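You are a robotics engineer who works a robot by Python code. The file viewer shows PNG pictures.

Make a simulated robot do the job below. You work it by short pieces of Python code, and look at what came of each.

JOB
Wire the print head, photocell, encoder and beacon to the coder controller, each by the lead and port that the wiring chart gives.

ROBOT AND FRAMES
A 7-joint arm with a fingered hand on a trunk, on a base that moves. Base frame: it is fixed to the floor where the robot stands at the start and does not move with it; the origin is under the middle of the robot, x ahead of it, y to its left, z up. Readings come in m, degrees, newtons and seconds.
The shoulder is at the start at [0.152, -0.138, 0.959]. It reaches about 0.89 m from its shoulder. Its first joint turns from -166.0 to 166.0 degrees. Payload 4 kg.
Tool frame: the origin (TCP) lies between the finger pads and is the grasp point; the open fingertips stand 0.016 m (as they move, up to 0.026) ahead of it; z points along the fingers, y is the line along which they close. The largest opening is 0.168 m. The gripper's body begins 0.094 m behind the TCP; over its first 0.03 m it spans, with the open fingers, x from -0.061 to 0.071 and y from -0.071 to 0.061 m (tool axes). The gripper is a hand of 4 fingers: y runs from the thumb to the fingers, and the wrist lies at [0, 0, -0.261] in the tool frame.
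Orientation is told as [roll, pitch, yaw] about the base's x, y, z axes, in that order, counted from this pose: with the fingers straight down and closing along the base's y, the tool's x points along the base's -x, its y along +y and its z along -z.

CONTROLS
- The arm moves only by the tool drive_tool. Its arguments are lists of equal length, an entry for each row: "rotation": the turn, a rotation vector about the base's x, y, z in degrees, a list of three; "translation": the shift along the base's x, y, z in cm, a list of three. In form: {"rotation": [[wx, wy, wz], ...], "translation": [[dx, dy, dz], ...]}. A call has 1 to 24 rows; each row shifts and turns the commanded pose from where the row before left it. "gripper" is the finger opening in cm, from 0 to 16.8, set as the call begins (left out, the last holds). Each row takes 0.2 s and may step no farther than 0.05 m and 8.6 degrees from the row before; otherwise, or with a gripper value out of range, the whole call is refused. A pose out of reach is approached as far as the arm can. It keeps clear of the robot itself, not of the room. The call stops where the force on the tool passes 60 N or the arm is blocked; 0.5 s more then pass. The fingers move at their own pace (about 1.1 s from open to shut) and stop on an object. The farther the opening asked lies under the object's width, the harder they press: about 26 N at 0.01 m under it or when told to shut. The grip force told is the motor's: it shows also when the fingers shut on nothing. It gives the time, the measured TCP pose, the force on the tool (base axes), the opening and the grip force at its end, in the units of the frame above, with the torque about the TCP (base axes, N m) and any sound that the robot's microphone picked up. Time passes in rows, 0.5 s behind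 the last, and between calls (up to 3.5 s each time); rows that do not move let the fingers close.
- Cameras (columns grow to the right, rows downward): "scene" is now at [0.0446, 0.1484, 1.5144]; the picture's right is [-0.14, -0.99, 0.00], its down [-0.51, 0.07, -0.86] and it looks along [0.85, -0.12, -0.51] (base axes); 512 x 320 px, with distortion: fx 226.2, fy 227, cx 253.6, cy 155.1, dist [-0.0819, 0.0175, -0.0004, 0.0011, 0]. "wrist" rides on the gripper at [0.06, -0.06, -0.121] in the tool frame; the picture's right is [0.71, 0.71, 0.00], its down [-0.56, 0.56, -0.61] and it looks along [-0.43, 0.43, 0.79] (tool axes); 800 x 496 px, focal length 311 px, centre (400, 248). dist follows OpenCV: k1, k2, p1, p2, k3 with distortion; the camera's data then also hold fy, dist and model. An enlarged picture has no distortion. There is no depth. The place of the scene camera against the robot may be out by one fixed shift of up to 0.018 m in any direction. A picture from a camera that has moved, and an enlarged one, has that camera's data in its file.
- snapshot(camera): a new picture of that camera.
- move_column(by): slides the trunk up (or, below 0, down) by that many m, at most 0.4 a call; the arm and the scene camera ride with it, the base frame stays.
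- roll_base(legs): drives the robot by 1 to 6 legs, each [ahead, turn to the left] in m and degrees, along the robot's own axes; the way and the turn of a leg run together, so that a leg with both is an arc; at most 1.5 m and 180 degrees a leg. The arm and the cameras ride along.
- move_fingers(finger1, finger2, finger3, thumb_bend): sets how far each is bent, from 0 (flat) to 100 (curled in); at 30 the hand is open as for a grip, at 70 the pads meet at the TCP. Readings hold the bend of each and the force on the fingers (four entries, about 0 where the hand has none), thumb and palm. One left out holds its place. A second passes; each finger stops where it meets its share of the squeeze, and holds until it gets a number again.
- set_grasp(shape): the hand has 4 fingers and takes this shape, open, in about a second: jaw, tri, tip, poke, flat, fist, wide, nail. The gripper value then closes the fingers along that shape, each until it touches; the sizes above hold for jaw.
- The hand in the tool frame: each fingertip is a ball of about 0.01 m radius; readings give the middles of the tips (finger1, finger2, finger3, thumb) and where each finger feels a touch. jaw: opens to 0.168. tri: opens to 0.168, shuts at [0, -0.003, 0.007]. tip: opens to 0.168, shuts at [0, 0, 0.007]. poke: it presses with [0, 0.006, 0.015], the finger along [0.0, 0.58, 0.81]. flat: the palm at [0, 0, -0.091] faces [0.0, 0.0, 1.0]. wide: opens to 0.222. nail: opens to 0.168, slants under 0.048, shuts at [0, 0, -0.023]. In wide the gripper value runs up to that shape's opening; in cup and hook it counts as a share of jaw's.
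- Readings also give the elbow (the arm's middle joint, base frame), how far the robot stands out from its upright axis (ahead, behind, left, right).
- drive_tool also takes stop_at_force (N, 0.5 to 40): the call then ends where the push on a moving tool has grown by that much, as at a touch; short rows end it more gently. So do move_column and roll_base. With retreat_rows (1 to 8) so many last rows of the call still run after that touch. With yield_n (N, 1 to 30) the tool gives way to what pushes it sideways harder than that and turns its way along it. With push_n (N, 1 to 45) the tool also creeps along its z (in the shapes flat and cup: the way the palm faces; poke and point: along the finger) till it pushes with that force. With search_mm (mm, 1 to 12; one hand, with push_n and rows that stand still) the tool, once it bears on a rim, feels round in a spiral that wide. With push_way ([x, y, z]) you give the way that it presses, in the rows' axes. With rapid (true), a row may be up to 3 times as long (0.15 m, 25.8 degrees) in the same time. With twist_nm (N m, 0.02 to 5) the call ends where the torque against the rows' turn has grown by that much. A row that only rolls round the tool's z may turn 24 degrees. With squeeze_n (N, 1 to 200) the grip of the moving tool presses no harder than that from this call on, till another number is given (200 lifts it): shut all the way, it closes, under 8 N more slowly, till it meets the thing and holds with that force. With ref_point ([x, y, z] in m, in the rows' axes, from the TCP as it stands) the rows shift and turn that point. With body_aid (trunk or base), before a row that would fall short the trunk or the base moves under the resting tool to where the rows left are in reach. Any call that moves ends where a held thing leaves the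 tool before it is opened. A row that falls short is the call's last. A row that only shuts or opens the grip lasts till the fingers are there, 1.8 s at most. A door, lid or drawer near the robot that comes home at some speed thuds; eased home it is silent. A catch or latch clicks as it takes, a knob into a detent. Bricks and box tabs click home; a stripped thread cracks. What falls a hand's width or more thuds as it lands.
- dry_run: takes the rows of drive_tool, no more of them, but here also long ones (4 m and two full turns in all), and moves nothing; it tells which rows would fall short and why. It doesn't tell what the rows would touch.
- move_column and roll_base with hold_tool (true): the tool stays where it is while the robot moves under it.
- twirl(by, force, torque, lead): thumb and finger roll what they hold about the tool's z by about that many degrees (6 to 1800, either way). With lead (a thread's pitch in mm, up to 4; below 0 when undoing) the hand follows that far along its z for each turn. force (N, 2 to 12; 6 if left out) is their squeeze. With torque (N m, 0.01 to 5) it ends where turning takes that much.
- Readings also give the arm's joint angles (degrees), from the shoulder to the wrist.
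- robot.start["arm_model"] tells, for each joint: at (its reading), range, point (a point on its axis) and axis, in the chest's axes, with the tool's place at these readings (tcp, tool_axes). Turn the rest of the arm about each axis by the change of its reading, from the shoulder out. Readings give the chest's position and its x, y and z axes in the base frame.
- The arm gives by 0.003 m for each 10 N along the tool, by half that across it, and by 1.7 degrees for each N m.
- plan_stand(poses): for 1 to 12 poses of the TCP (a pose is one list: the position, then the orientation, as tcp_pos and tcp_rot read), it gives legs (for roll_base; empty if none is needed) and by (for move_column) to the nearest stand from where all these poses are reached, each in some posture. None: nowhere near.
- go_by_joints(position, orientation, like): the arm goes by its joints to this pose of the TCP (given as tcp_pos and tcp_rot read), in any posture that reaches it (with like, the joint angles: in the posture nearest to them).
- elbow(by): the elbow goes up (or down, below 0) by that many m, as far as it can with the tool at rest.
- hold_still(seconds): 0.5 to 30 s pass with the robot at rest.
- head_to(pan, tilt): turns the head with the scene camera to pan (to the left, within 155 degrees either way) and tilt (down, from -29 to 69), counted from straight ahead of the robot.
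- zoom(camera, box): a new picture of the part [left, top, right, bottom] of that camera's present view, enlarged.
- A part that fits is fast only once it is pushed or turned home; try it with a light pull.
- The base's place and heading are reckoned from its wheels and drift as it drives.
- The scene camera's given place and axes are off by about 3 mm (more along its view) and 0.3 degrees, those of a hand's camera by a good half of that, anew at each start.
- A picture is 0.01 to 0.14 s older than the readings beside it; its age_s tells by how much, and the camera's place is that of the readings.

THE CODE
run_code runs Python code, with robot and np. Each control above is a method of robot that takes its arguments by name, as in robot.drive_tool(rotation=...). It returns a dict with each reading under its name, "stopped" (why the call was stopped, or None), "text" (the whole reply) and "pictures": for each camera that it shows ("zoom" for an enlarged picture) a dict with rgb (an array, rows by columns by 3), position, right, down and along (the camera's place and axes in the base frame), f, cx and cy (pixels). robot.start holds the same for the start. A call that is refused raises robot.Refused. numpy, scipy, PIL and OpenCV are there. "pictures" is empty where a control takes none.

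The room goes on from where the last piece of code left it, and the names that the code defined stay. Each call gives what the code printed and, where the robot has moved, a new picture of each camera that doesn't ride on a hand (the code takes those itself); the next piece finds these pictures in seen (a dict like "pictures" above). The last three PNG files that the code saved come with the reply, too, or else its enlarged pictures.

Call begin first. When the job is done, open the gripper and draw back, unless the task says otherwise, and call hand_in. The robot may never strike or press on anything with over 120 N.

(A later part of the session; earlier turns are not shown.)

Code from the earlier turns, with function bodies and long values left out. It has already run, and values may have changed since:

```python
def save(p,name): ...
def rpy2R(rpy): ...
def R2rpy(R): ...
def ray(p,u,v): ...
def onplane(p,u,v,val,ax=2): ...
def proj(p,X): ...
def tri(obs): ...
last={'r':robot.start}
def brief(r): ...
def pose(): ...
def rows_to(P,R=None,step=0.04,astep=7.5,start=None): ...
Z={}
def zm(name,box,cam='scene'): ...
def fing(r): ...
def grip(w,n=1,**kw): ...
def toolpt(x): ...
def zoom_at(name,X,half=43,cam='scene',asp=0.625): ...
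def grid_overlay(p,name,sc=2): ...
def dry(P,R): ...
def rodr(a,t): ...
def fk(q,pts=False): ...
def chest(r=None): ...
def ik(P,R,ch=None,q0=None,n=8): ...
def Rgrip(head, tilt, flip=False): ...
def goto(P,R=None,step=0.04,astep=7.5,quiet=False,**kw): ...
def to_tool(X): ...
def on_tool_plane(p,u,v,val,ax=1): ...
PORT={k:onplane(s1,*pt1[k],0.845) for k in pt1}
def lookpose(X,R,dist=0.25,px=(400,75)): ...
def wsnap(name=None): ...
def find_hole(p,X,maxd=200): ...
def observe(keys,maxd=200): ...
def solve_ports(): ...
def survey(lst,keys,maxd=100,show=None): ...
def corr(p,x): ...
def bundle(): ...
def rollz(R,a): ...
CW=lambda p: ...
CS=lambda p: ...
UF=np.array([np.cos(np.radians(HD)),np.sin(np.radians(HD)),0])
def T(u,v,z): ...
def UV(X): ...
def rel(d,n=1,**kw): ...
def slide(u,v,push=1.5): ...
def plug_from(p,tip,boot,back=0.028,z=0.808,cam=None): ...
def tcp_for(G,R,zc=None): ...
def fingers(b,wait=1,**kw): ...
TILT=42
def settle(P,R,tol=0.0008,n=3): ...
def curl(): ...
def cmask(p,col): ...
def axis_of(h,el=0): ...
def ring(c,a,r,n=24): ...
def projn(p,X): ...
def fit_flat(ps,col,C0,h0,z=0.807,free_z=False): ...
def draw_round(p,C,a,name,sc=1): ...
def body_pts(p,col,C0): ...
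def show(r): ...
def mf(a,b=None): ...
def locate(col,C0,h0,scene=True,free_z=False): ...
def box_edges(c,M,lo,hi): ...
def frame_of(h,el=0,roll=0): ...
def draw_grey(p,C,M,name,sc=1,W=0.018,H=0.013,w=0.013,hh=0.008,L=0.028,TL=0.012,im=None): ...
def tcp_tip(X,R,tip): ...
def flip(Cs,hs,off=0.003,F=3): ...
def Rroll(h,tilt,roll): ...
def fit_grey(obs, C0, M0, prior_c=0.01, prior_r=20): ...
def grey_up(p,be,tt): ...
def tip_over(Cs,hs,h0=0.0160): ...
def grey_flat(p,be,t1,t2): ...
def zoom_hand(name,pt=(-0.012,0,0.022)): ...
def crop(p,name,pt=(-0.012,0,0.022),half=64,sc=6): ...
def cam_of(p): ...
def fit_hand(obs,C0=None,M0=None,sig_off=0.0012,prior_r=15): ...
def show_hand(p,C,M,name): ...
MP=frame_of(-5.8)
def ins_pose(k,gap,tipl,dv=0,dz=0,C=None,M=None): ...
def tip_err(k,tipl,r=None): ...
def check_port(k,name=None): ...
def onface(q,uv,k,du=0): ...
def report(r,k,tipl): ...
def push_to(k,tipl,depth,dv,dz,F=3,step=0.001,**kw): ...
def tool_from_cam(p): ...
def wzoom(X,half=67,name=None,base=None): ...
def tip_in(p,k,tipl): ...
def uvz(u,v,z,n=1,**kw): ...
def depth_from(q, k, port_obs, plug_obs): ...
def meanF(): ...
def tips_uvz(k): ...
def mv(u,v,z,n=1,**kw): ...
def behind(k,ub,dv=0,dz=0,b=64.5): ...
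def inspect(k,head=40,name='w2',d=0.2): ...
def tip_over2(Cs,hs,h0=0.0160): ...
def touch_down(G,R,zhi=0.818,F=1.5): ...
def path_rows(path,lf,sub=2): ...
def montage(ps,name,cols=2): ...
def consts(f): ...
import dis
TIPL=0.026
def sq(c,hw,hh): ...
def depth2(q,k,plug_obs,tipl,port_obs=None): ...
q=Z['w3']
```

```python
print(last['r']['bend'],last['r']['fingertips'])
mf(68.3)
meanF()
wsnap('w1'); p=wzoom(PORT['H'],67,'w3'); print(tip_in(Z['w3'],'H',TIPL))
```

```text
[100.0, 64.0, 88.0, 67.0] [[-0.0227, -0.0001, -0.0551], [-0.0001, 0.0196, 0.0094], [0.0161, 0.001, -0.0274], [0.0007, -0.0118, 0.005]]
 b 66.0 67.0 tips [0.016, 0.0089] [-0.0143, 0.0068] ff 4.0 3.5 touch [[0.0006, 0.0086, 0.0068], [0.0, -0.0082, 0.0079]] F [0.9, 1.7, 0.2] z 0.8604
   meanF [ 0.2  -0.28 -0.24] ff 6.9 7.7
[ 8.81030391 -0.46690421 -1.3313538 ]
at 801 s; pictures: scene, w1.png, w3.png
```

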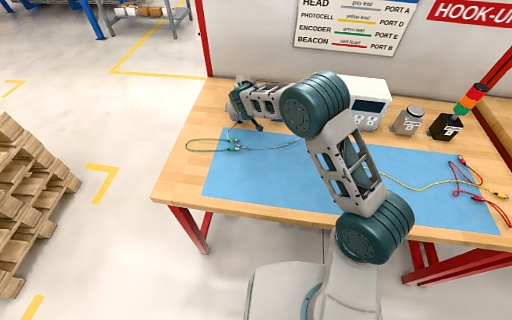

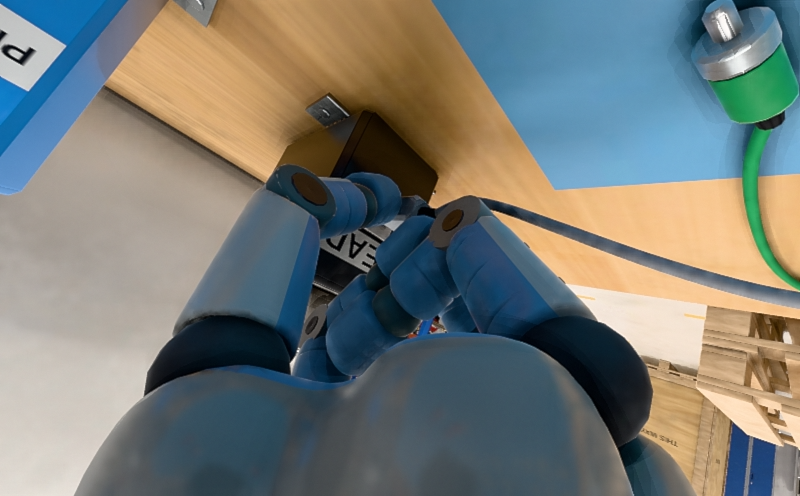

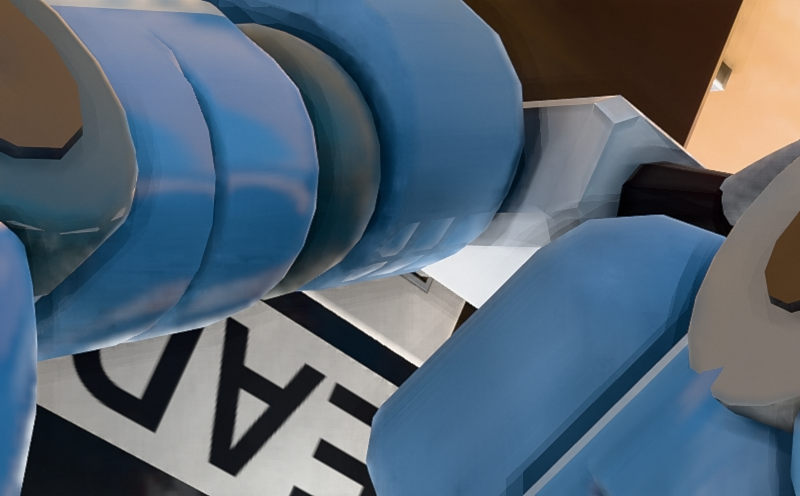

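```python
for i in range(5):
    uvz(2,0,0.2,2,stop_at_force=5)
    print([l for l in last['r']['text'].split('\n') if 'heard' in l])
    meanF()
    F=MP.T@np.array(last['r']['mean force'])
    if F[0]<-8: break
wsnap('w1'); p=wzoom(PORT['H'],67,'w3'); print(tip_in(Z['w3'],'H',TIPL))
```

```text
tip(u,v,z) [10.2  2.2 -1.5] F(u,v,z) [-4.1 -0.1  0.8] ff [0.1, 3.2, 0.0, 0.0, 3.7, 0.0] tips [-0.0005, 0.0178, 0.0081] [-0.0004, -0.0139, 0.0075] | None []
[]
   meanF [-2.64 -0.28  0.11] ff 4.7 6.0
tip(u,v,z) [11.5  0.6 -0.4] F(u,v,z) [-4.2 -1.2  0.3] ff [0.0, 6.3, 0.0, 0.0, 7.7, 0.0] tips [0.0, 0.0189, 0.0086] [-0.0006, -0.0122, 0.0072] | None []
[]
   meanF [-4.23 -1.63  0.42] ff 6.4 7.9
tip(u,v,z) [13.1 -0.8  0. ] F(u,v,z) [-4.9 -0.9  0.7] ff [0.0, 6.4, 0.1, 0.1, 8.0, 0.1] tips [0.0, 0.0189, 0.0086] [-0.0006, -0.0122, 0.0072] | None []
[]
   meanF [-4.98 -1.52 -0.15] ff 6.4 8.1
tip(u,v,z) [13.5 -1.2 -0.9] F(u,v,z) [-6.4 -1.9  0.1] ff [0.0, 6.5, 0.1, 0.0, 7.8, 0.1] tips [0.0, 0.0189, 0.0086] [-0.0006, -0.0122, 0.0072] | None []
[]
   meanF [-6.11 -1.64  0.4 ] ff 6.6 7.9
tip(u,v,z) [16.8 -1.2 -0.4] F(u,v,z) [-6.8 -1.2 -0.3] ff [0.1, 6.5, 0.0, 0.0, 8.3, 0.0] tips [-0.0003, 0.0201, 0.009] [-0.0003, -0.012, 0.0061] | None []
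[]
   meanF [-6.85 -1.77 -0.82] ff 6.5 8.3
[17.07685564  0.69581514  0.25953688]
at 809 s; pictures: scene, w1.png, w3.png
```

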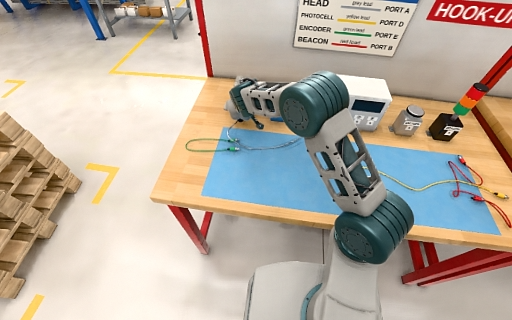

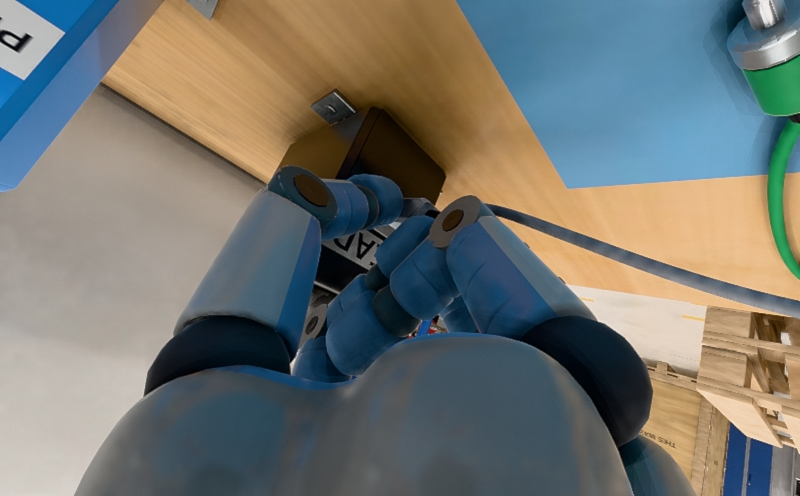

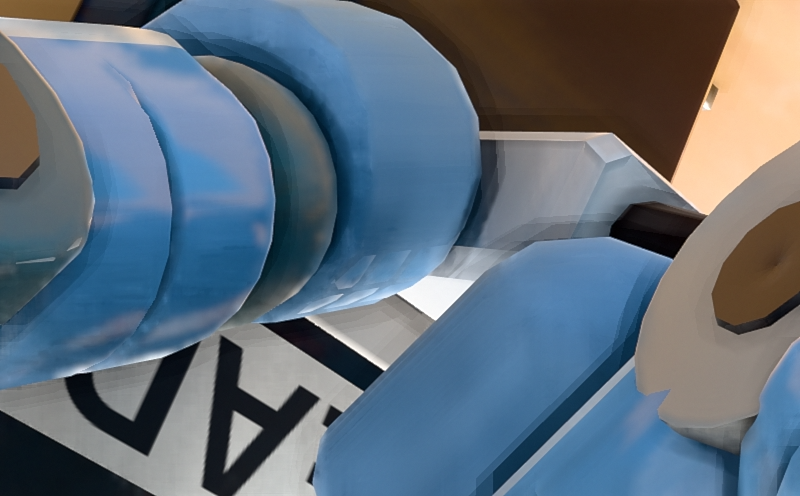

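```python
q=Z['w3']
depth2(q,'H',[((608,149),(-0.0128,-0.0078,-0.0058))],TIPL,[((384,371),(0.012,0.012))][:0] or None)
depth2(q,'H',[((608,149),(-0.0128,-0.0078,-0.0058))],TIPL)
print(tips_uvz('H'))
```

```text
depth 7.4 miss [0.  2.4 3.5]
depth 7.4 miss [0.  2.4 3.5]
[-17.4  -1.9   7.3]
at 809 s; pictures: none, as the robot has not moved
```

```python
uvz(-1.5,-0.5,0,2)
mf(63.5)
meanF()
wsnap('w1'); p=wzoom(PORT['H']-UF*0.015,67,'w2')
KP='H'
behind('H',0.044)
wsnap('w1'); p=wzoom(PORT['H']-UF*0.02,67,'w3')
```

```text
tip(u,v,z) [16.5 -1.3 -0.4] F(u,v,z) [-4.8 -1.8 -1.3] ff [0.1, 6.2, 0.0, 0.0, 7.9, 0.1] tips [-0.0003, 0.0201, 0.009] [-0.0003, -0.012, 0.0061] | None []
 b 63.0 63.0 tips [0.0237, 0.0071] [-0.0253, 0.0069] ff 0.0 0.1 touch [] F [-0.8, -0.1, -0.2] z 0.8615
   meanF [-0.27 -0.12  0.25] ff 0.0 0.0
 b 64.0 64.0 tips [0.0219, 0.0077] [-0.0228, 0.0071] ff 0.1 0.0 touch [] F [-0.3, -0.4, 0.2] z 0.8939
[-42.   -2.    0.6] None
at 816 s; pictures: scene, w2.png, w1.png, w3.png
```

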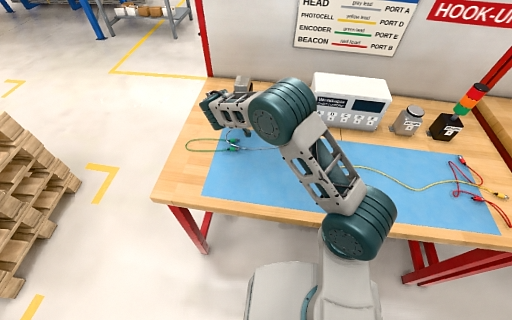

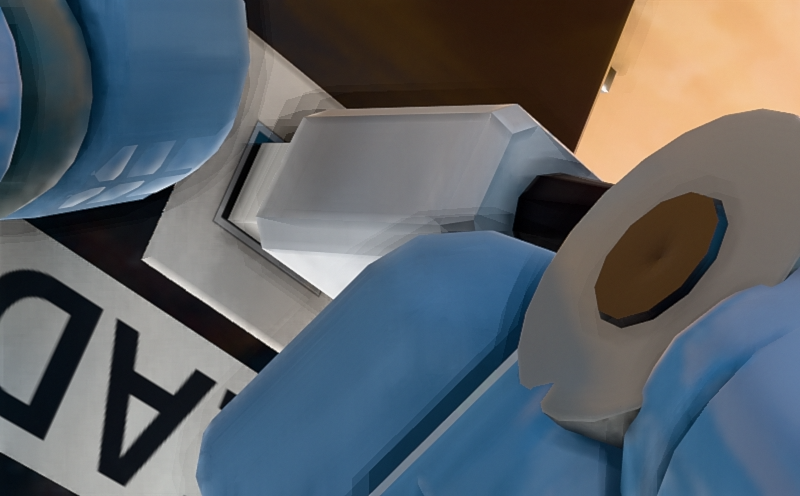

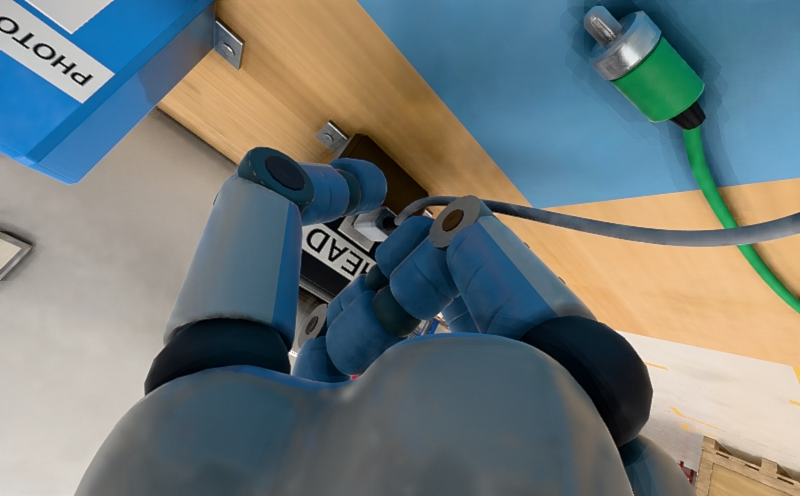

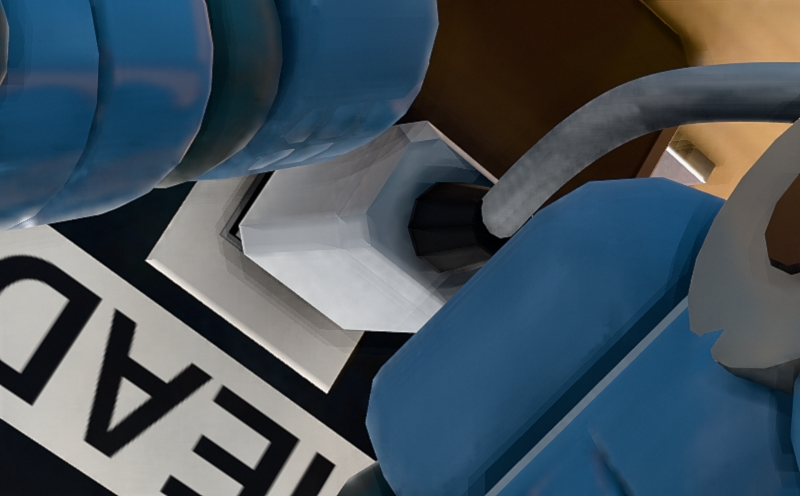

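```python
mv(-2,1.5,0,2)
mf(67); mf(69.3); mf(70)
snap=False
for i in range(4):
    mv(8,0,0,8,stop_at_force=10)
    if 'snap' in last['r']['text']: snap=True; break
    if last['r']['stopped'] and i>=2: break
print(snap)
meanF()
wsnap('w1'); p=wzoom(PORT['H']-UF*0.02,67,'w3')
```

```text
tips [-42.3  -0.3   1.1] F [-0.5  0.2  0.3] ff [0.1, 0.1, 0.0, 0.1, 0.1, 0.0] r [0.0219, 0.0077] [-0.0228, 0.0071] |  []
 b 67.0 67.0 tips [0.0159, 0.0076] [-0.0161, 0.0068] ff 0.0 0.0 touch [] F [-0.2, -0.7, 1.1] z 0.8562
 b 69.0 69.0 tips [0.0121, 0.0074] [-0.0113, 0.0077] ff 0.1 0.1 touch [] F [-0.2, -0.3, 0.2] z 0.8561
 b 69.0 70.0 tips [0.0113, 0.0064] [-0.0087, 0.0072] ff 4.3 3.0 touch [[-0.0015, 0.0043, 0.0055], [-0.0029, -0.0019, 0.0057]] F [-0.7, -0.2, -0.1] z 0.8561
tips [-42.1   0.2  -1.7] F [-2.5  0.7 -0.2] ff [0.0, 3.5, 0.1, 0.1, 4.6, 0.0] r [0.0092, 0.0069] [-0.0107, 0.0082] | stopped in row 8: the force on the tool  []
tips [-41.4   2.3  -0.4] F [-3.9  0.1  0. ] ff [0.0, 2.2, 0.0, 0.0, 4.7, 0.0] r [0.0109, 0.0061] [-0.0096, 0.0069] | stopped in row 6: the force on the tool  []
tips [-41.1  -0.3  -0.9] F [-6.9 -1.  -0.1] ff [0.1, 2.7, 0.0, 0.0, 6.4, 0.1] r [0.0109, 0.0061] [-0.0106, 0.0069] | stopped in row 8: the force on the tool  []
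False
   meanF [-5.6  -0.63  0.19] ff 4.1 6.4
at 827 s; pictures: scene, w1.png, w3.png
```

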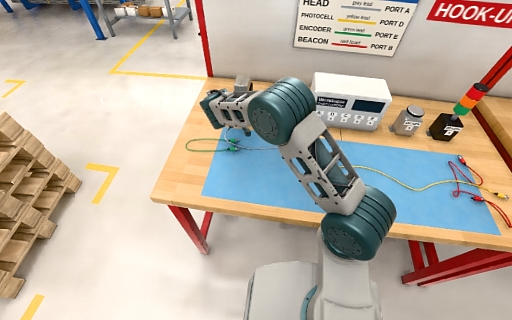

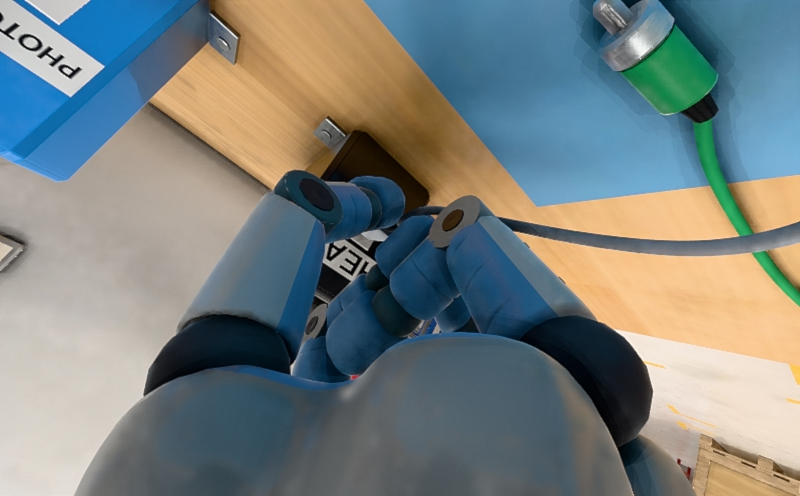

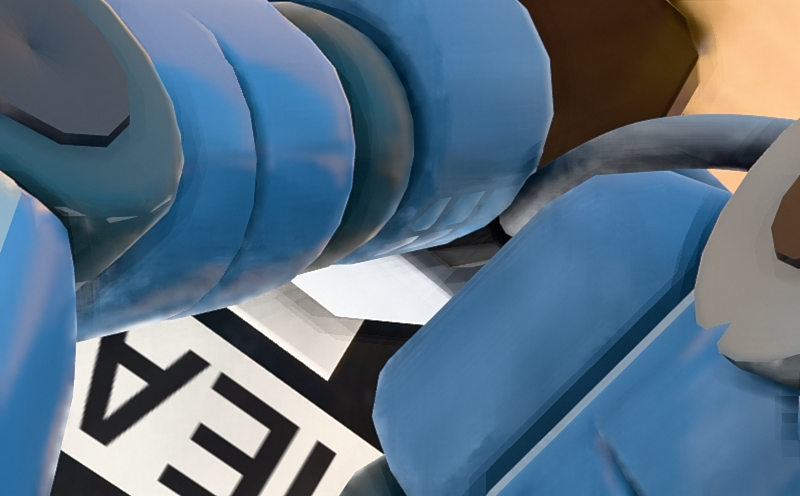

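```python
for i in range(3):
    mv(10,0,0,10,stop_at_force=12)
    print(last['r']['stopped'])
    if 'snap' in last['r']['text']: snap=True; break
print(snap)
meanF()
wsnap('w1'); p=wzoom(PORT['H']-UF*0.02,67,'w3')
```

```text
tips [-35.6   1.1  -0.2] F [-16.1  -3.1  -0.3] ff [0.0, 5.5, 0.0, 0.0, 14.7, 0.0] r [0.0105, 0.0075] [-0.0097, 0.0066] |  ['heard: snap']
None
True
   meanF [-1.564e+01 -2.800e+00 -1.000e-02] ff 5.6 14.5
at 830 s; pictures: scene, w1.png, w3.png
```

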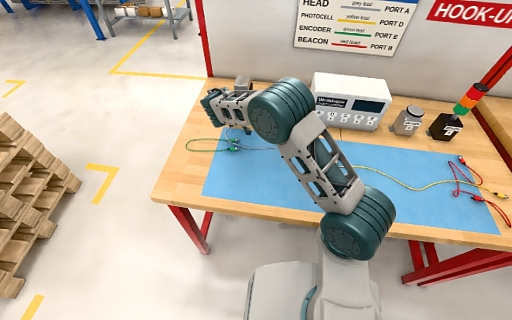

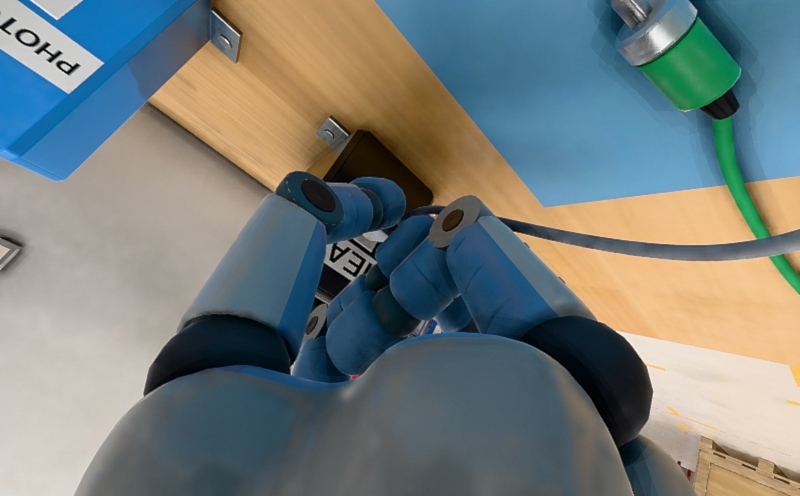

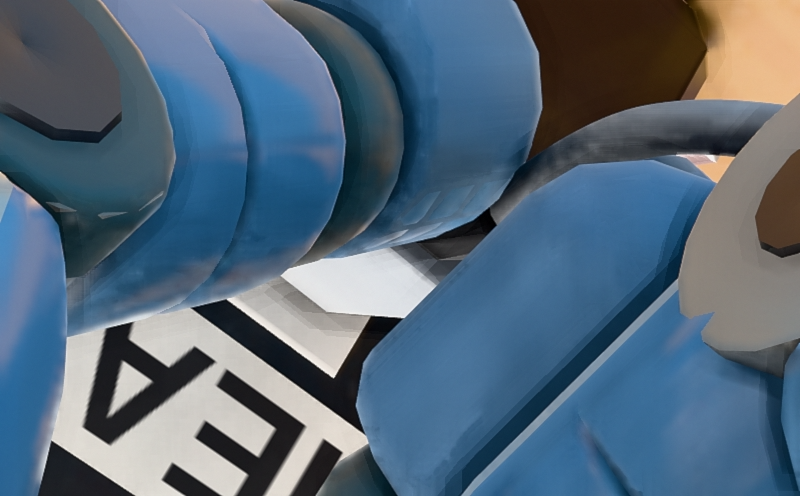

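```python
mv(-4,0,0,2); mf(64); mv(-3,0,25,4); mv(-20,0,30,3)
inspect('H')
```

```text
tips [-35.9   0.7   0.3] F [-10.1  -2.1  -1.3] ff [0.0, 4.8, 0.1, 0.1, 9.0, 0.1] r [0.0105, 0.0075] [-0.0097, 0.0066] |  []
 b 64.0 64.0 tips [0.0225, 0.0073] [-0.0214, 0.0066] ff 0.0 0.0 touch [] F [0.1, -1.0, 0.5] z 0.8569
tips [-34.3   1.   25.4] F [-0.1 -0.2  0. ] ff [0.0, 0.0, 0.1, 0.0, 0.0, 0.0] r [0.0225, 0.0073] [-0.0231, 0.0071] |  []
tips [-53.7   0.1  56.8] F [ 0.9  0.2 -0.1] ff [0.0, 0.1, 0.1, 0.0, 0.0, 0.0] r [0.0225, 0.0073] [-0.0231, 0.0071] |  []
at 836 s; pictures: scene, w2.png
```

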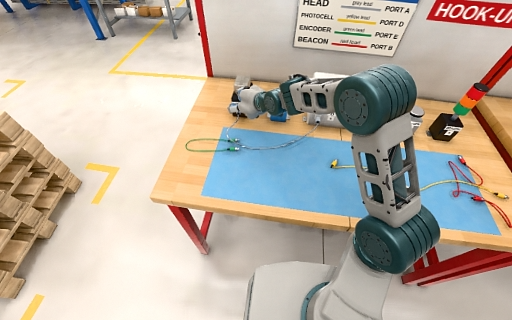

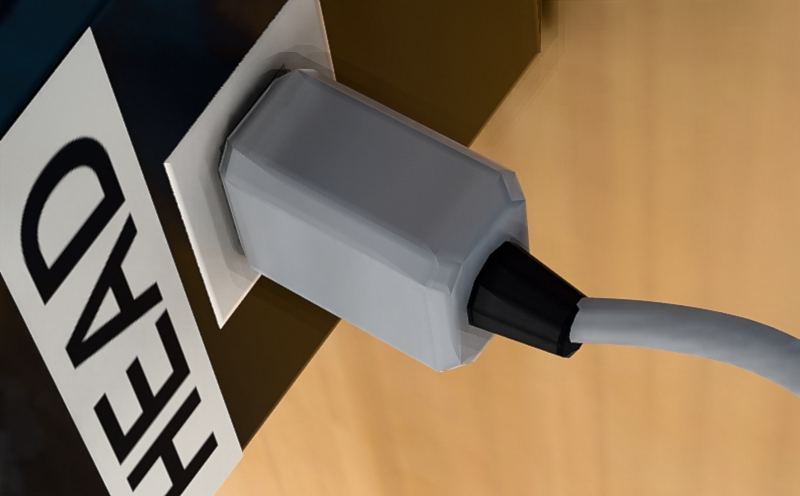

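```python
q=Z['w2']
depth2(q,'H',[((437,272),(-0.0128,-0.0078,0.0058)),((512,185),(-0.0128,-0.0078,-0.0058)),((228,165),(0.0128,-0.0078,0.0058))],TIPL,[((165,162),(-0.012,0.012)),((221,327),(0.012,0.012))])
P,R=pose(); print(UV(P),P)
r=goto(T(-0.2,0.35,1.0),Rgrip(20,TILT),step=0.03)
wsnap('w1')
robot.head_to(pan=-5,tilt=52)
```

```text
port offs [[-0.  -2.   0.5]
 [ 0.  -2.1  0.5]]
depth 12.1 miss [0.  0.8 1.4]
depth 11.5 miss [-0.   1.3  2. ]
depth 10.9 miss [-0.   0.6  1. ]
[-0.05299007  0.40901678  0.922     ] [0.9025 0.2523 0.922 ]
t 837.7 pos [0.7548, 0.2064, 1.0002] rot [0.4, -42.1, 20.4] F [0.1, 0.5, 0.1] M [0.0, 0.03, 0.0] w 0.0558 gf 0.1 stop None
at 839 s; pictures: scene, w1.png
```

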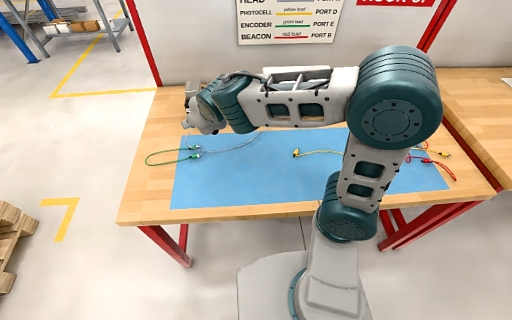

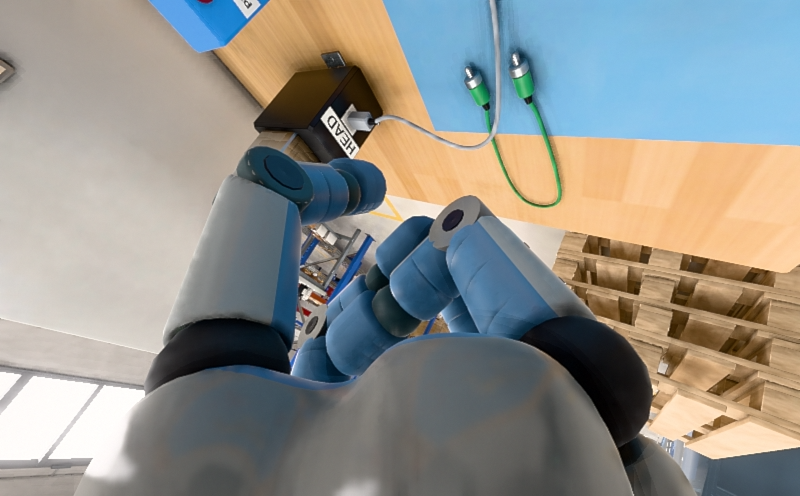

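```python
R0=Rgrip(-10,20)
Pl=lookpose(T(-0.18,0.02,0.807),R0,0.25)
print(Pl,dry(Pl,R0))
r=goto(Pl,R0,step=0.03)
robot.hold_still(seconds=0.5)
wsnap('w1'); wzoom(T(-0.18,0.02,0.807),100,'w2')
```

```text
[ 0.73119742 -0.0876512   0.93670241] every row is in reach
t 841.6 pos [0.7287, -0.0874, 0.9334] rot [-0.2, 0.3, -0.1] F [0.6, -0.1, 0.1] M [-0.02, -0.04, 0.01] w 0.0561 gf 0.0 stop None
at 842 s; pictures: scene, w1.png, w2.png
```

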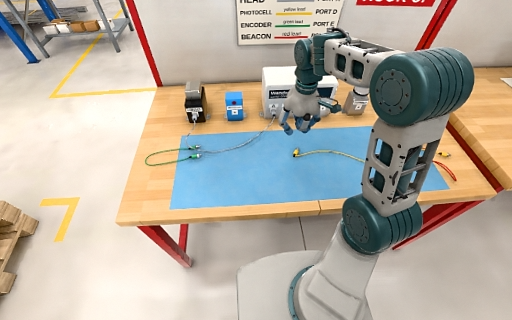

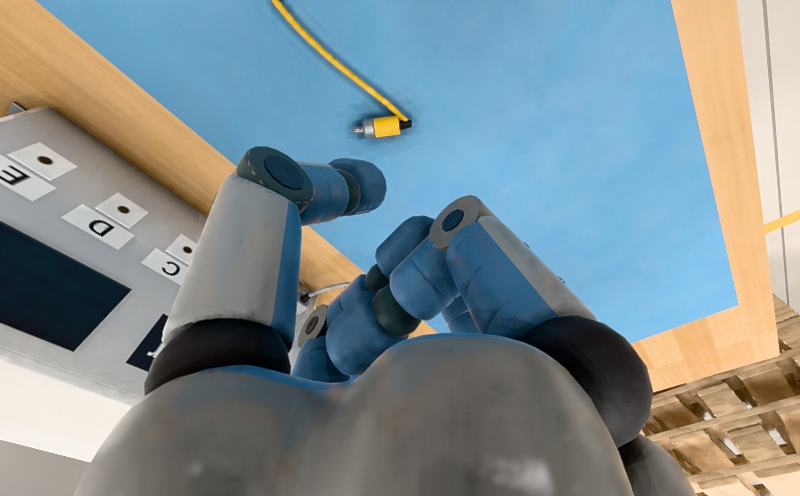

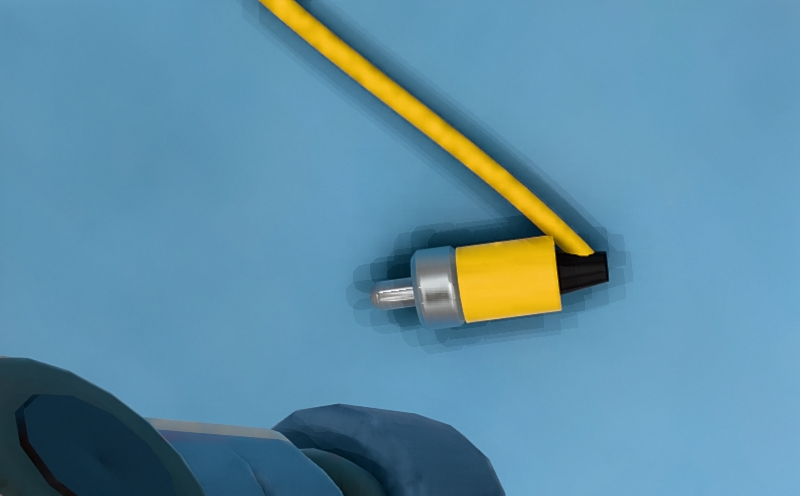

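```python
R0=np.diag([-1.,1.,-1.])
def gl(co):
    s={i.argval for i in dis.get_instructions(co) if i.opname=='LOAD_GLOBAL'}
    for c in co.co_consts:
        if hasattr(c,'co_code'): s|=gl(c)
    return s
import builtins
used={}
for n,f in list(globals().items()):
    if callable(f) and hasattr(f,'__code__') and f.__globals__ is globals():
        for g in gl(f.__code__):
            if not hasattr(builtins,g) and not (callable(globals().get(g))): used.setdefault(g,[]).append(n)
for g,v in used.items(): print(g,v[:6])
print(pose(),Rgrip(0,0))
```

```text
Image ['save', 'grid_overlay', 'draw_round', 'draw_grey', 'montage']
np ['save', 'ray', 'proj', 'tri', 'pose', 'rows_to']
R0 ['rpy2R', 'R2rpy']
cv2 ['ray', 'grid_overlay', 'find_hole', 'cmask', 'body_pts', 'draw_round']
last ['pose', 'goto', 'grip', 'grid_overlay', 'chest', 'survey']
robot ['goto', 'zm', 'grip', 'zoom_at', 'dry', 'wsnap']
Z ['zm', 'wsnap', 'crop', '_wz']
PT ['fk']
TA ['fk']
Q0 ['fk']
AM ['fk']
AX ['fk']
RNG ['ik']
CAMP ['lookpose']
WR ['lookpose', 'tool_from_cam']
PORT ['observe', 'solve_ports', 'survey', 'f', 'bundle', 'ins_pose']
OBS ['observe', 'solve_ports', 'bundle']
MP ['f', 'ins_pose', 'tip_err', 'check_port', 'onface', 'report']
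SOBS ['bundle']
XW ['CW']
XS ['CS']
O_ ['T', 'UV']
VF ['T', 'UV']
ZF ['T']
UF ['T', 'UV', 'behind', 'inspect']
DIRS ['fit_flat']
M_NOM ['fit_hand']
MH ['ins_pose', 'tip_err', 'tip_in']
CH ['ins_pose', 'tip_err', 'tip_in']
CAMT ['tool_from_cam']
KP ['uvz', 'mv']
TIPL ['uvz']
TILT ['behind']
cq ['sq']
dis ['gl']
(array([ 0.7287, -0.0874,  0.9334]), array([[-0.99998477,  0.00172704, -0.00524202],
       [ 0.0017453 ,  0.99999242, -0.00348151],
       [ 0.00523596, -0.0034906 , -0.9999802 ]])) [[-1.  0.  0.]
 [ 0.  1.  0.]
 [ 0.  0. -1.]]
at 842 s; pictures: none, as the robot has not moved
```

```python
wsnap('w1'); wzoom(T(-0.18,0.02,0.807),100,'w2')
print(plug_from(Z['w2'],(371,296),(608,267)))
out=locate('y',T(-0.18,0.02,0.807),-50)
print(out)
```

```text
len 0.0471 grip [ 0.7285 -0.1011  0.808 ] uv [-0.191  0.04   0.808] head -38.2
(array([ 0.72851732, -0.10111531,  0.808     ]), np.float64(-38.174566925577075))
fit [ 0.7258 -0.1016  0.807 ] -27.7 rms mm 1.46
(array([ 0.72584947, -0.10163626,  0.80700004]), np.float64(-27.673546465924126))
at 842 s; pictures: w2.png, z1.png, o1.png
```

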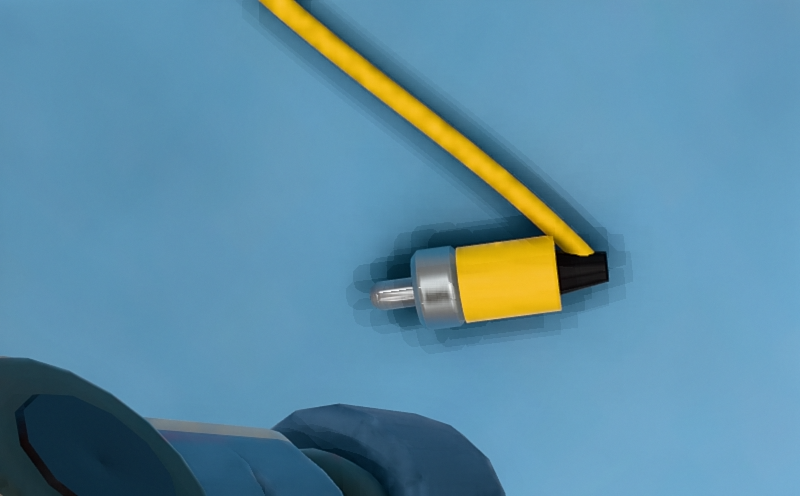

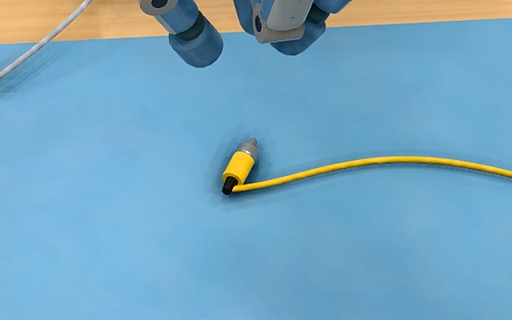

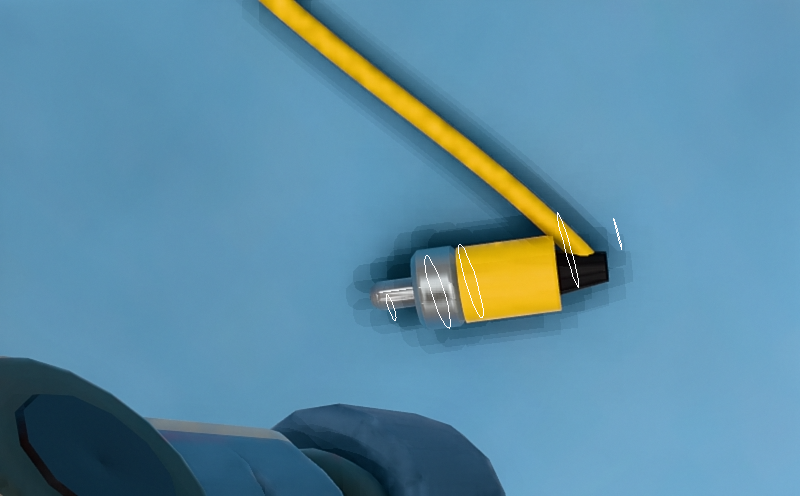

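```python
Cy,hy=plug_from(Z['w2'],(371,296),(608,267),back=0.027,z=0.807)
ay=axis_of(hy)
G=Cy+0.004*ay
Ru=Rgrip(hy,0)
mf(65.3)
r=goto(tcp_for(G,Ru,0.835),Ru,step=0.02)
r=goto(tcp_for(G,Ru,0.822),Ru,step=0.006)
robot.hold_still(seconds=0.5)
wsnap('w1'); wzoom(G,67,'w2'); zoom_at('z1',G,43)
print(last['r']['fingertips'])
```

```text
len 0.0472 grip [ 0.7296 -0.1016  0.807 ] uv [-0.19   0.04   0.807] head -38.2
 b 65.0 65.0 tips [0.0217, 0.0071] [-0.0198, 0.0071] ff 0.0 0.0 touch [] F [0.4, 0.0, -0.4] z 0.935
t 844.5 pos [0.7308, -0.1049, 0.8415] rot [-0.1, 0.1, -38.2] F [-0.3, -0.3, 0.2] M [0.0, 0.03, 0.01] w 0.0553 gf 0.1 stop None
t 845.6 pos [0.7337, -0.1032, 0.8312] rot [0.0, 0.0, -38.1] F [-0.4, 0.3, 0.9] M [0.02, -0.01, 0.0] w 0.0553 gf 0.0 stop None
[[-0.0227, -0.0001, -0.0551], [-0.0004, 0.0217, 0.0071], [0.0161, 0.001, -0.0274], [0.0004, -0.0198, 0.0071]]
at 846 s; pictures: scene, w1.png, w2.png, z1.png
```

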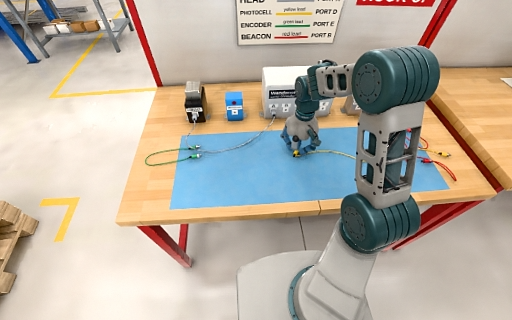

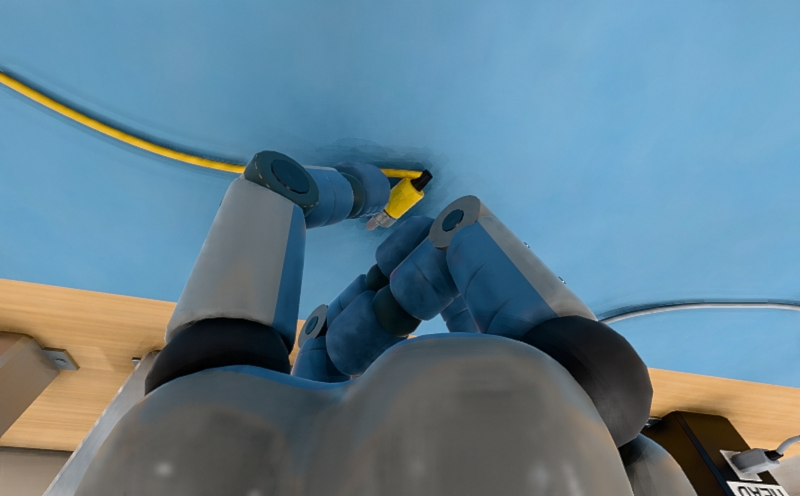

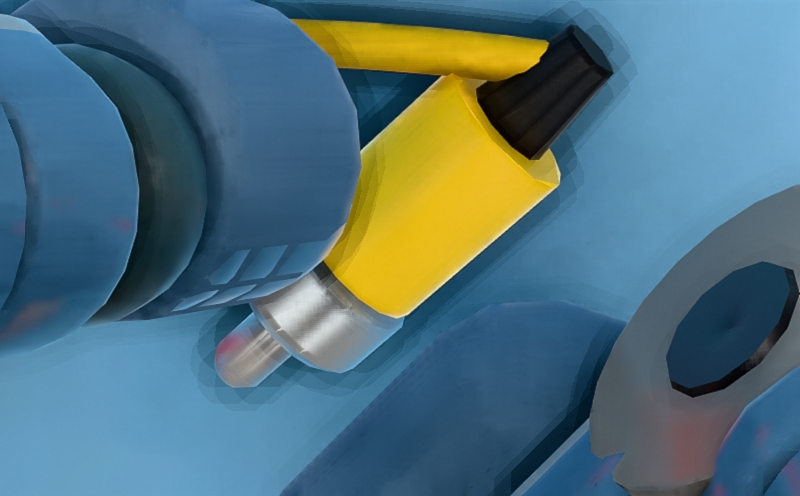

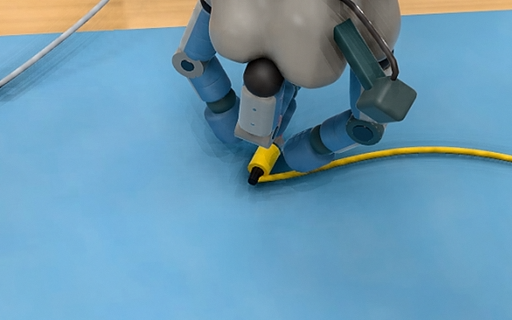

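```python
C2,h2=plug_from(Z['w2'],(236,368),(591,49),back=0.0255,z=0.807)
draw_round(Z['w2'],Cy,ay,'o1.png')
def tipmid(r=None):
    r=r or last['r']; ft=np.array(r['fingertips']); return toolpt((ft[1]+ft[3])/2)
print(tipmid(),G)
```

```text
len 0.0464 grip [ 0.7312 -0.1021  0.807 ] uv [-0.188  0.039  0.807] head -37.3
[ 0.73428618 -0.10245241  0.8241    ] [ 0.73270668 -0.10403154  0.807     ]
at 846 s; pictures: o1.png
```

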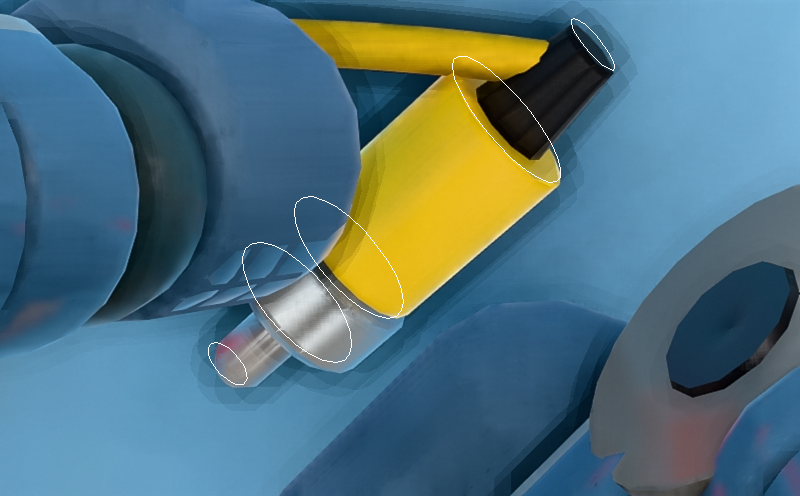

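```python
G=Cy+0.004*ay+np.array([0.0003,0.0004,0])
tm=tipmid()
d=G-tm; d[2]=0
r=rel(d+np.array([0,0,-0.008]),3)
r=rel([0,0,-0.012],12,stop_at_force=1.5)
print(last['r']['stopped'],tipmid()); show(last['r'])
wsnap('w1'); wzoom(G,67,'w2'); zoom_at('z1',G,43)
```

```text
t 847.0 pos [0.7308, -0.1037, 0.8215] rot [0.0, 0.0, -38.1] F [0.1, 0.5, -0.2] M [-0.01, -0.02, 0.02] w 0.0553 gf 0.1 stop None
t 848.3 pos [0.7316, -0.1043, 0.8202] rot [-0.1, 0.0, -38.0] F [-0.6, 0.3, 1.2] M [-0.03, 0.02, -0.01] w 0.0549 gf 0.1 stop stopped in row 4: the force on the tool changed by as much as was asked; the commanded pose now lies on the row's line, as far along as the tool got
stopped in row 4: the force on the tool changed by as much as was asked; the commanded pose now lies on the row's line, as far along as the tool got [ 0.73217725 -0.10356116  0.81309835]
 b 65.0 65.0 tips [0.0217, 0.0071] [-0.0198, 0.0071] ff 0.0 0.0 touch [] F [-0.6, 0.3, 1.2] z 0.8202
at 848 s; pictures: scene, w1.png, w2.png, z1.png
```

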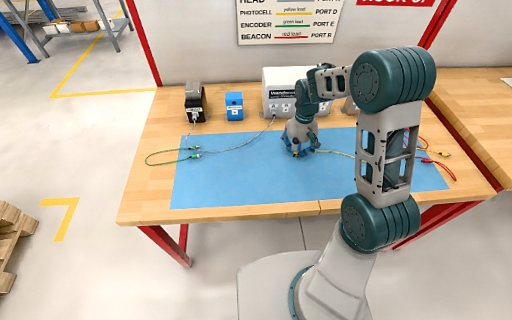

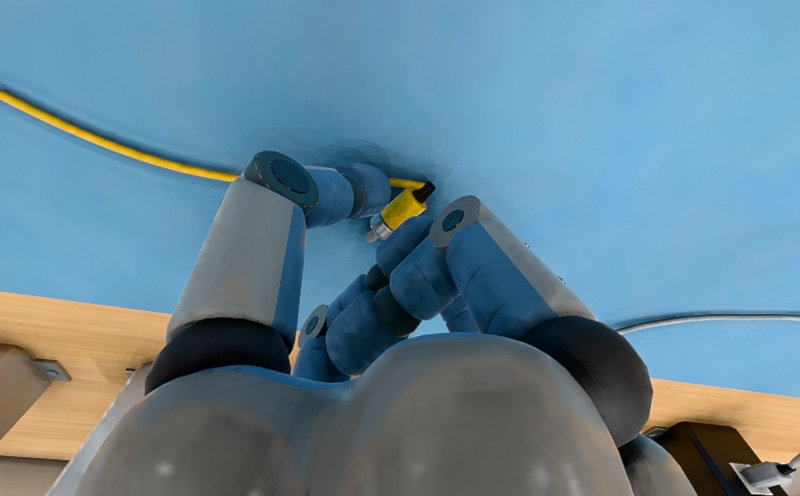

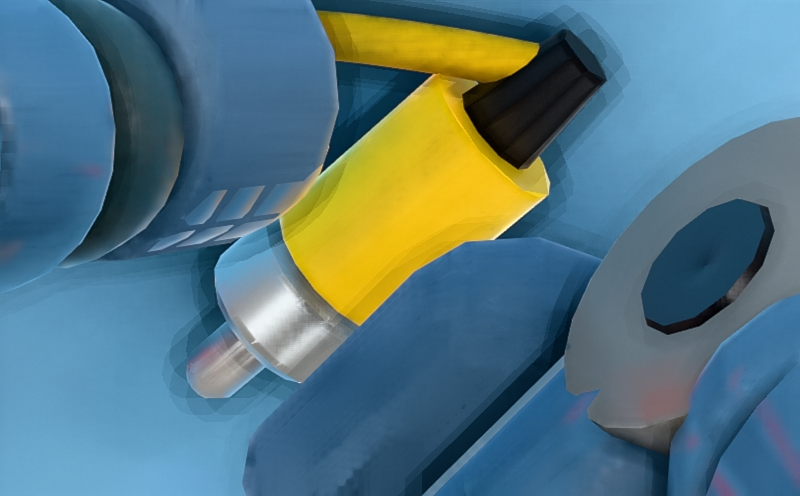

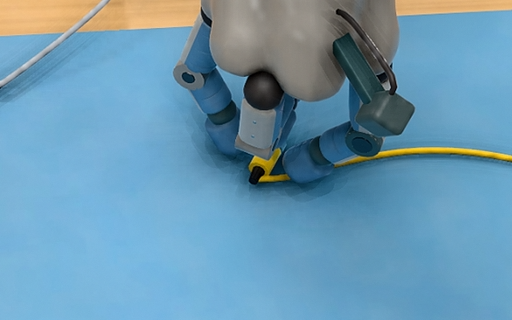

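```python
mf(66.6)
r=rel([0,0,-0.006],8,stop_at_force=2.0)
print(tipmid()); show(last['r'])
wsnap('w1'); wzoom(G,67,'w2'); zoom_at('z1',G,43)
```

```text
b 66.0 66.0 tips [0.0181, 0.0071] [-0.0181, 0.0071] ff 0.0 0.0 touch [] F [-0.7, 0.5, 1.4] z 0.8203
t 850.4 pos [0.7319, -0.1041, 0.8209] rot [-0.1, 0.0, -38.0] F [0.0, -0.9, 1.6] M [-0.04, 0.01, -0.01] w 0.0547 gf 0.0 stop stopped in row 3: the force on the tool changed by as much as was asked; the commanded pose now lies on the row's line, as far along as the tool got
[ 0.73216817 -0.10432525  0.81380001]
 b 66.0 66.0 tips [0.0181, 0.0071] [-0.0181, 0.0071] ff 0.0 0.0 touch [] F [0.0, -0.9, 1.6] z 0.8209
at 850 s; pictures: scene, w1.png, w2.png, z1.png
```

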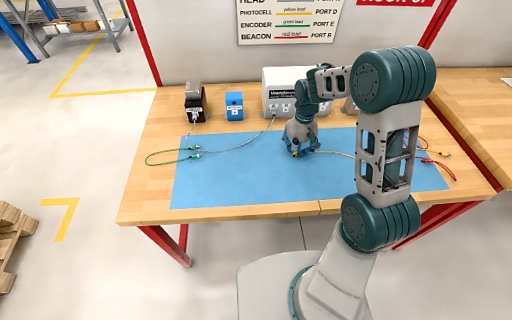

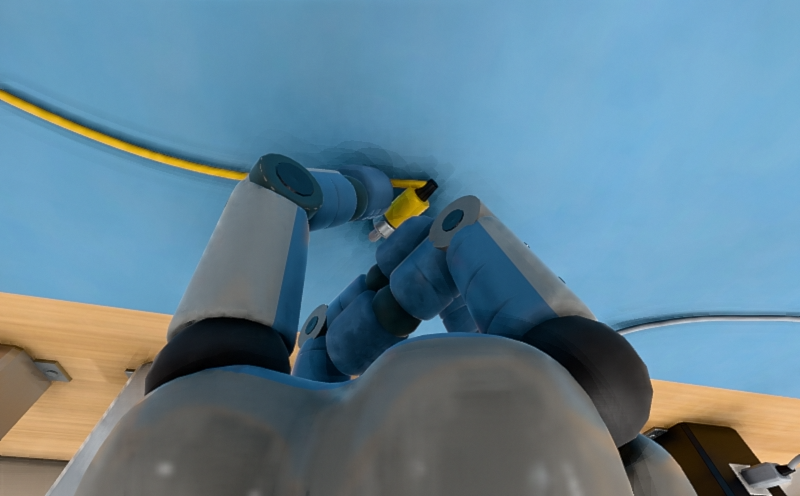

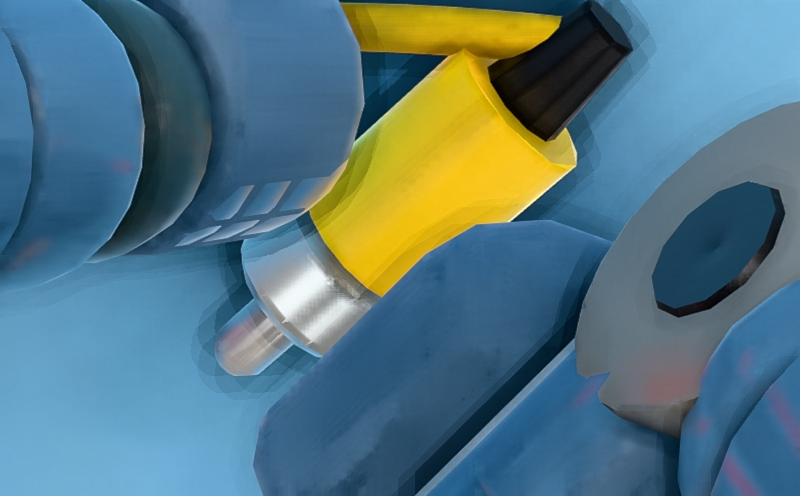

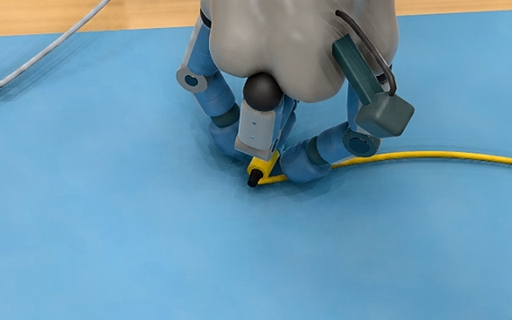

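```python
mf(66,56)
r=rel([0,0,0.02],3)
mf(65.3)
robot.hold_still(seconds=0.5)
wsnap('w1'); wzoom(G,67,'w2'); zoom_at('z1',G,43)
```

```text
b 66.0 56.0 tips [0.0181, 0.0071] [-0.0389, 0.0067] ff 0.0 0.0 touch [] F [-0.4, 1.0, -0.3] z 0.8204
t 852.4 pos [0.7312, -0.1021, 0.8418] rot [0.0, 0.0, -38.1] F [0.1, 0.1, 0.1] M [-0.02, 0.03, -0.02] w 0.0625 gf 0.1 stop None
 b 65.0 65.0 tips [0.0198, 0.0075] [-0.0209, 0.0079] ff 0.0 0.1 touch [] F [0.3, -1.2, -0.2] z 0.8413
at 854 s; pictures: scene, w1.png, w2.png, z1.png
```

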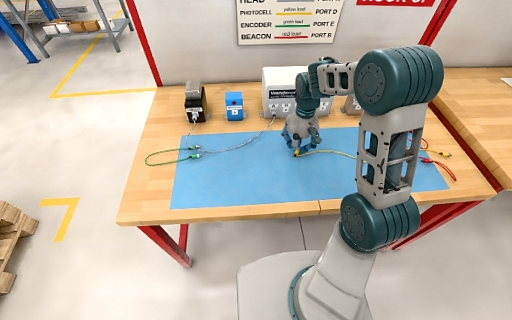

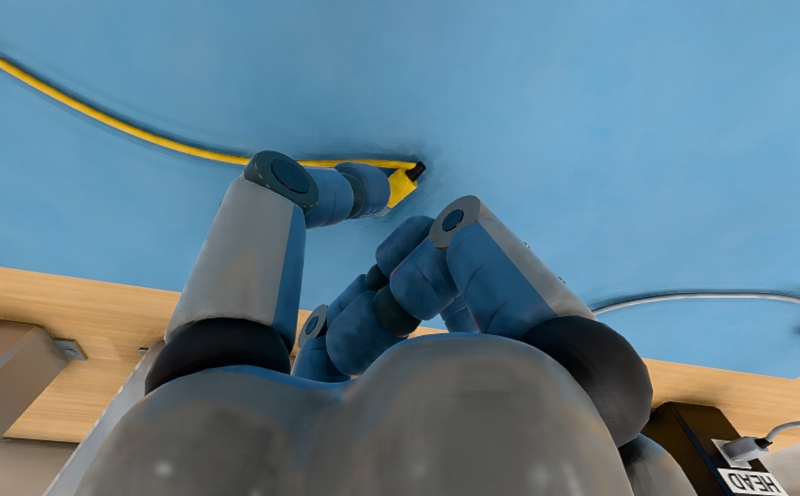

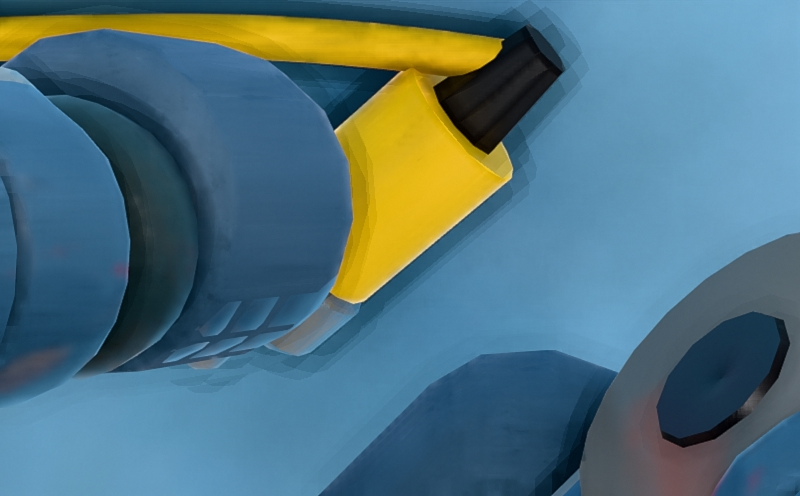

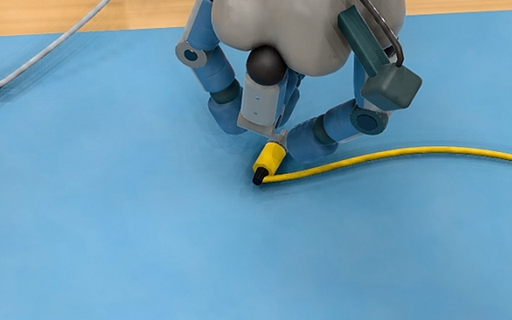

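```python
def look_plug(X,h,d=0.2,half=80,name='w2',px=(430,110)):
    Rl=Rgrip(h,0)
    Pl=lookpose(X,Rl,d,px)
    goto(Pl,Rl,step=0.02,quiet=True); robot.hold_still(seconds=0.5)
    wsnap('w1'); return wzoom(X,half,name)
look_plug(G,hy,0.19)
print(pose()[0])
```

```text
[ 0.7726 -0.1172  0.8688]
at 855 s; pictures: scene, w1.png, w2.png
```

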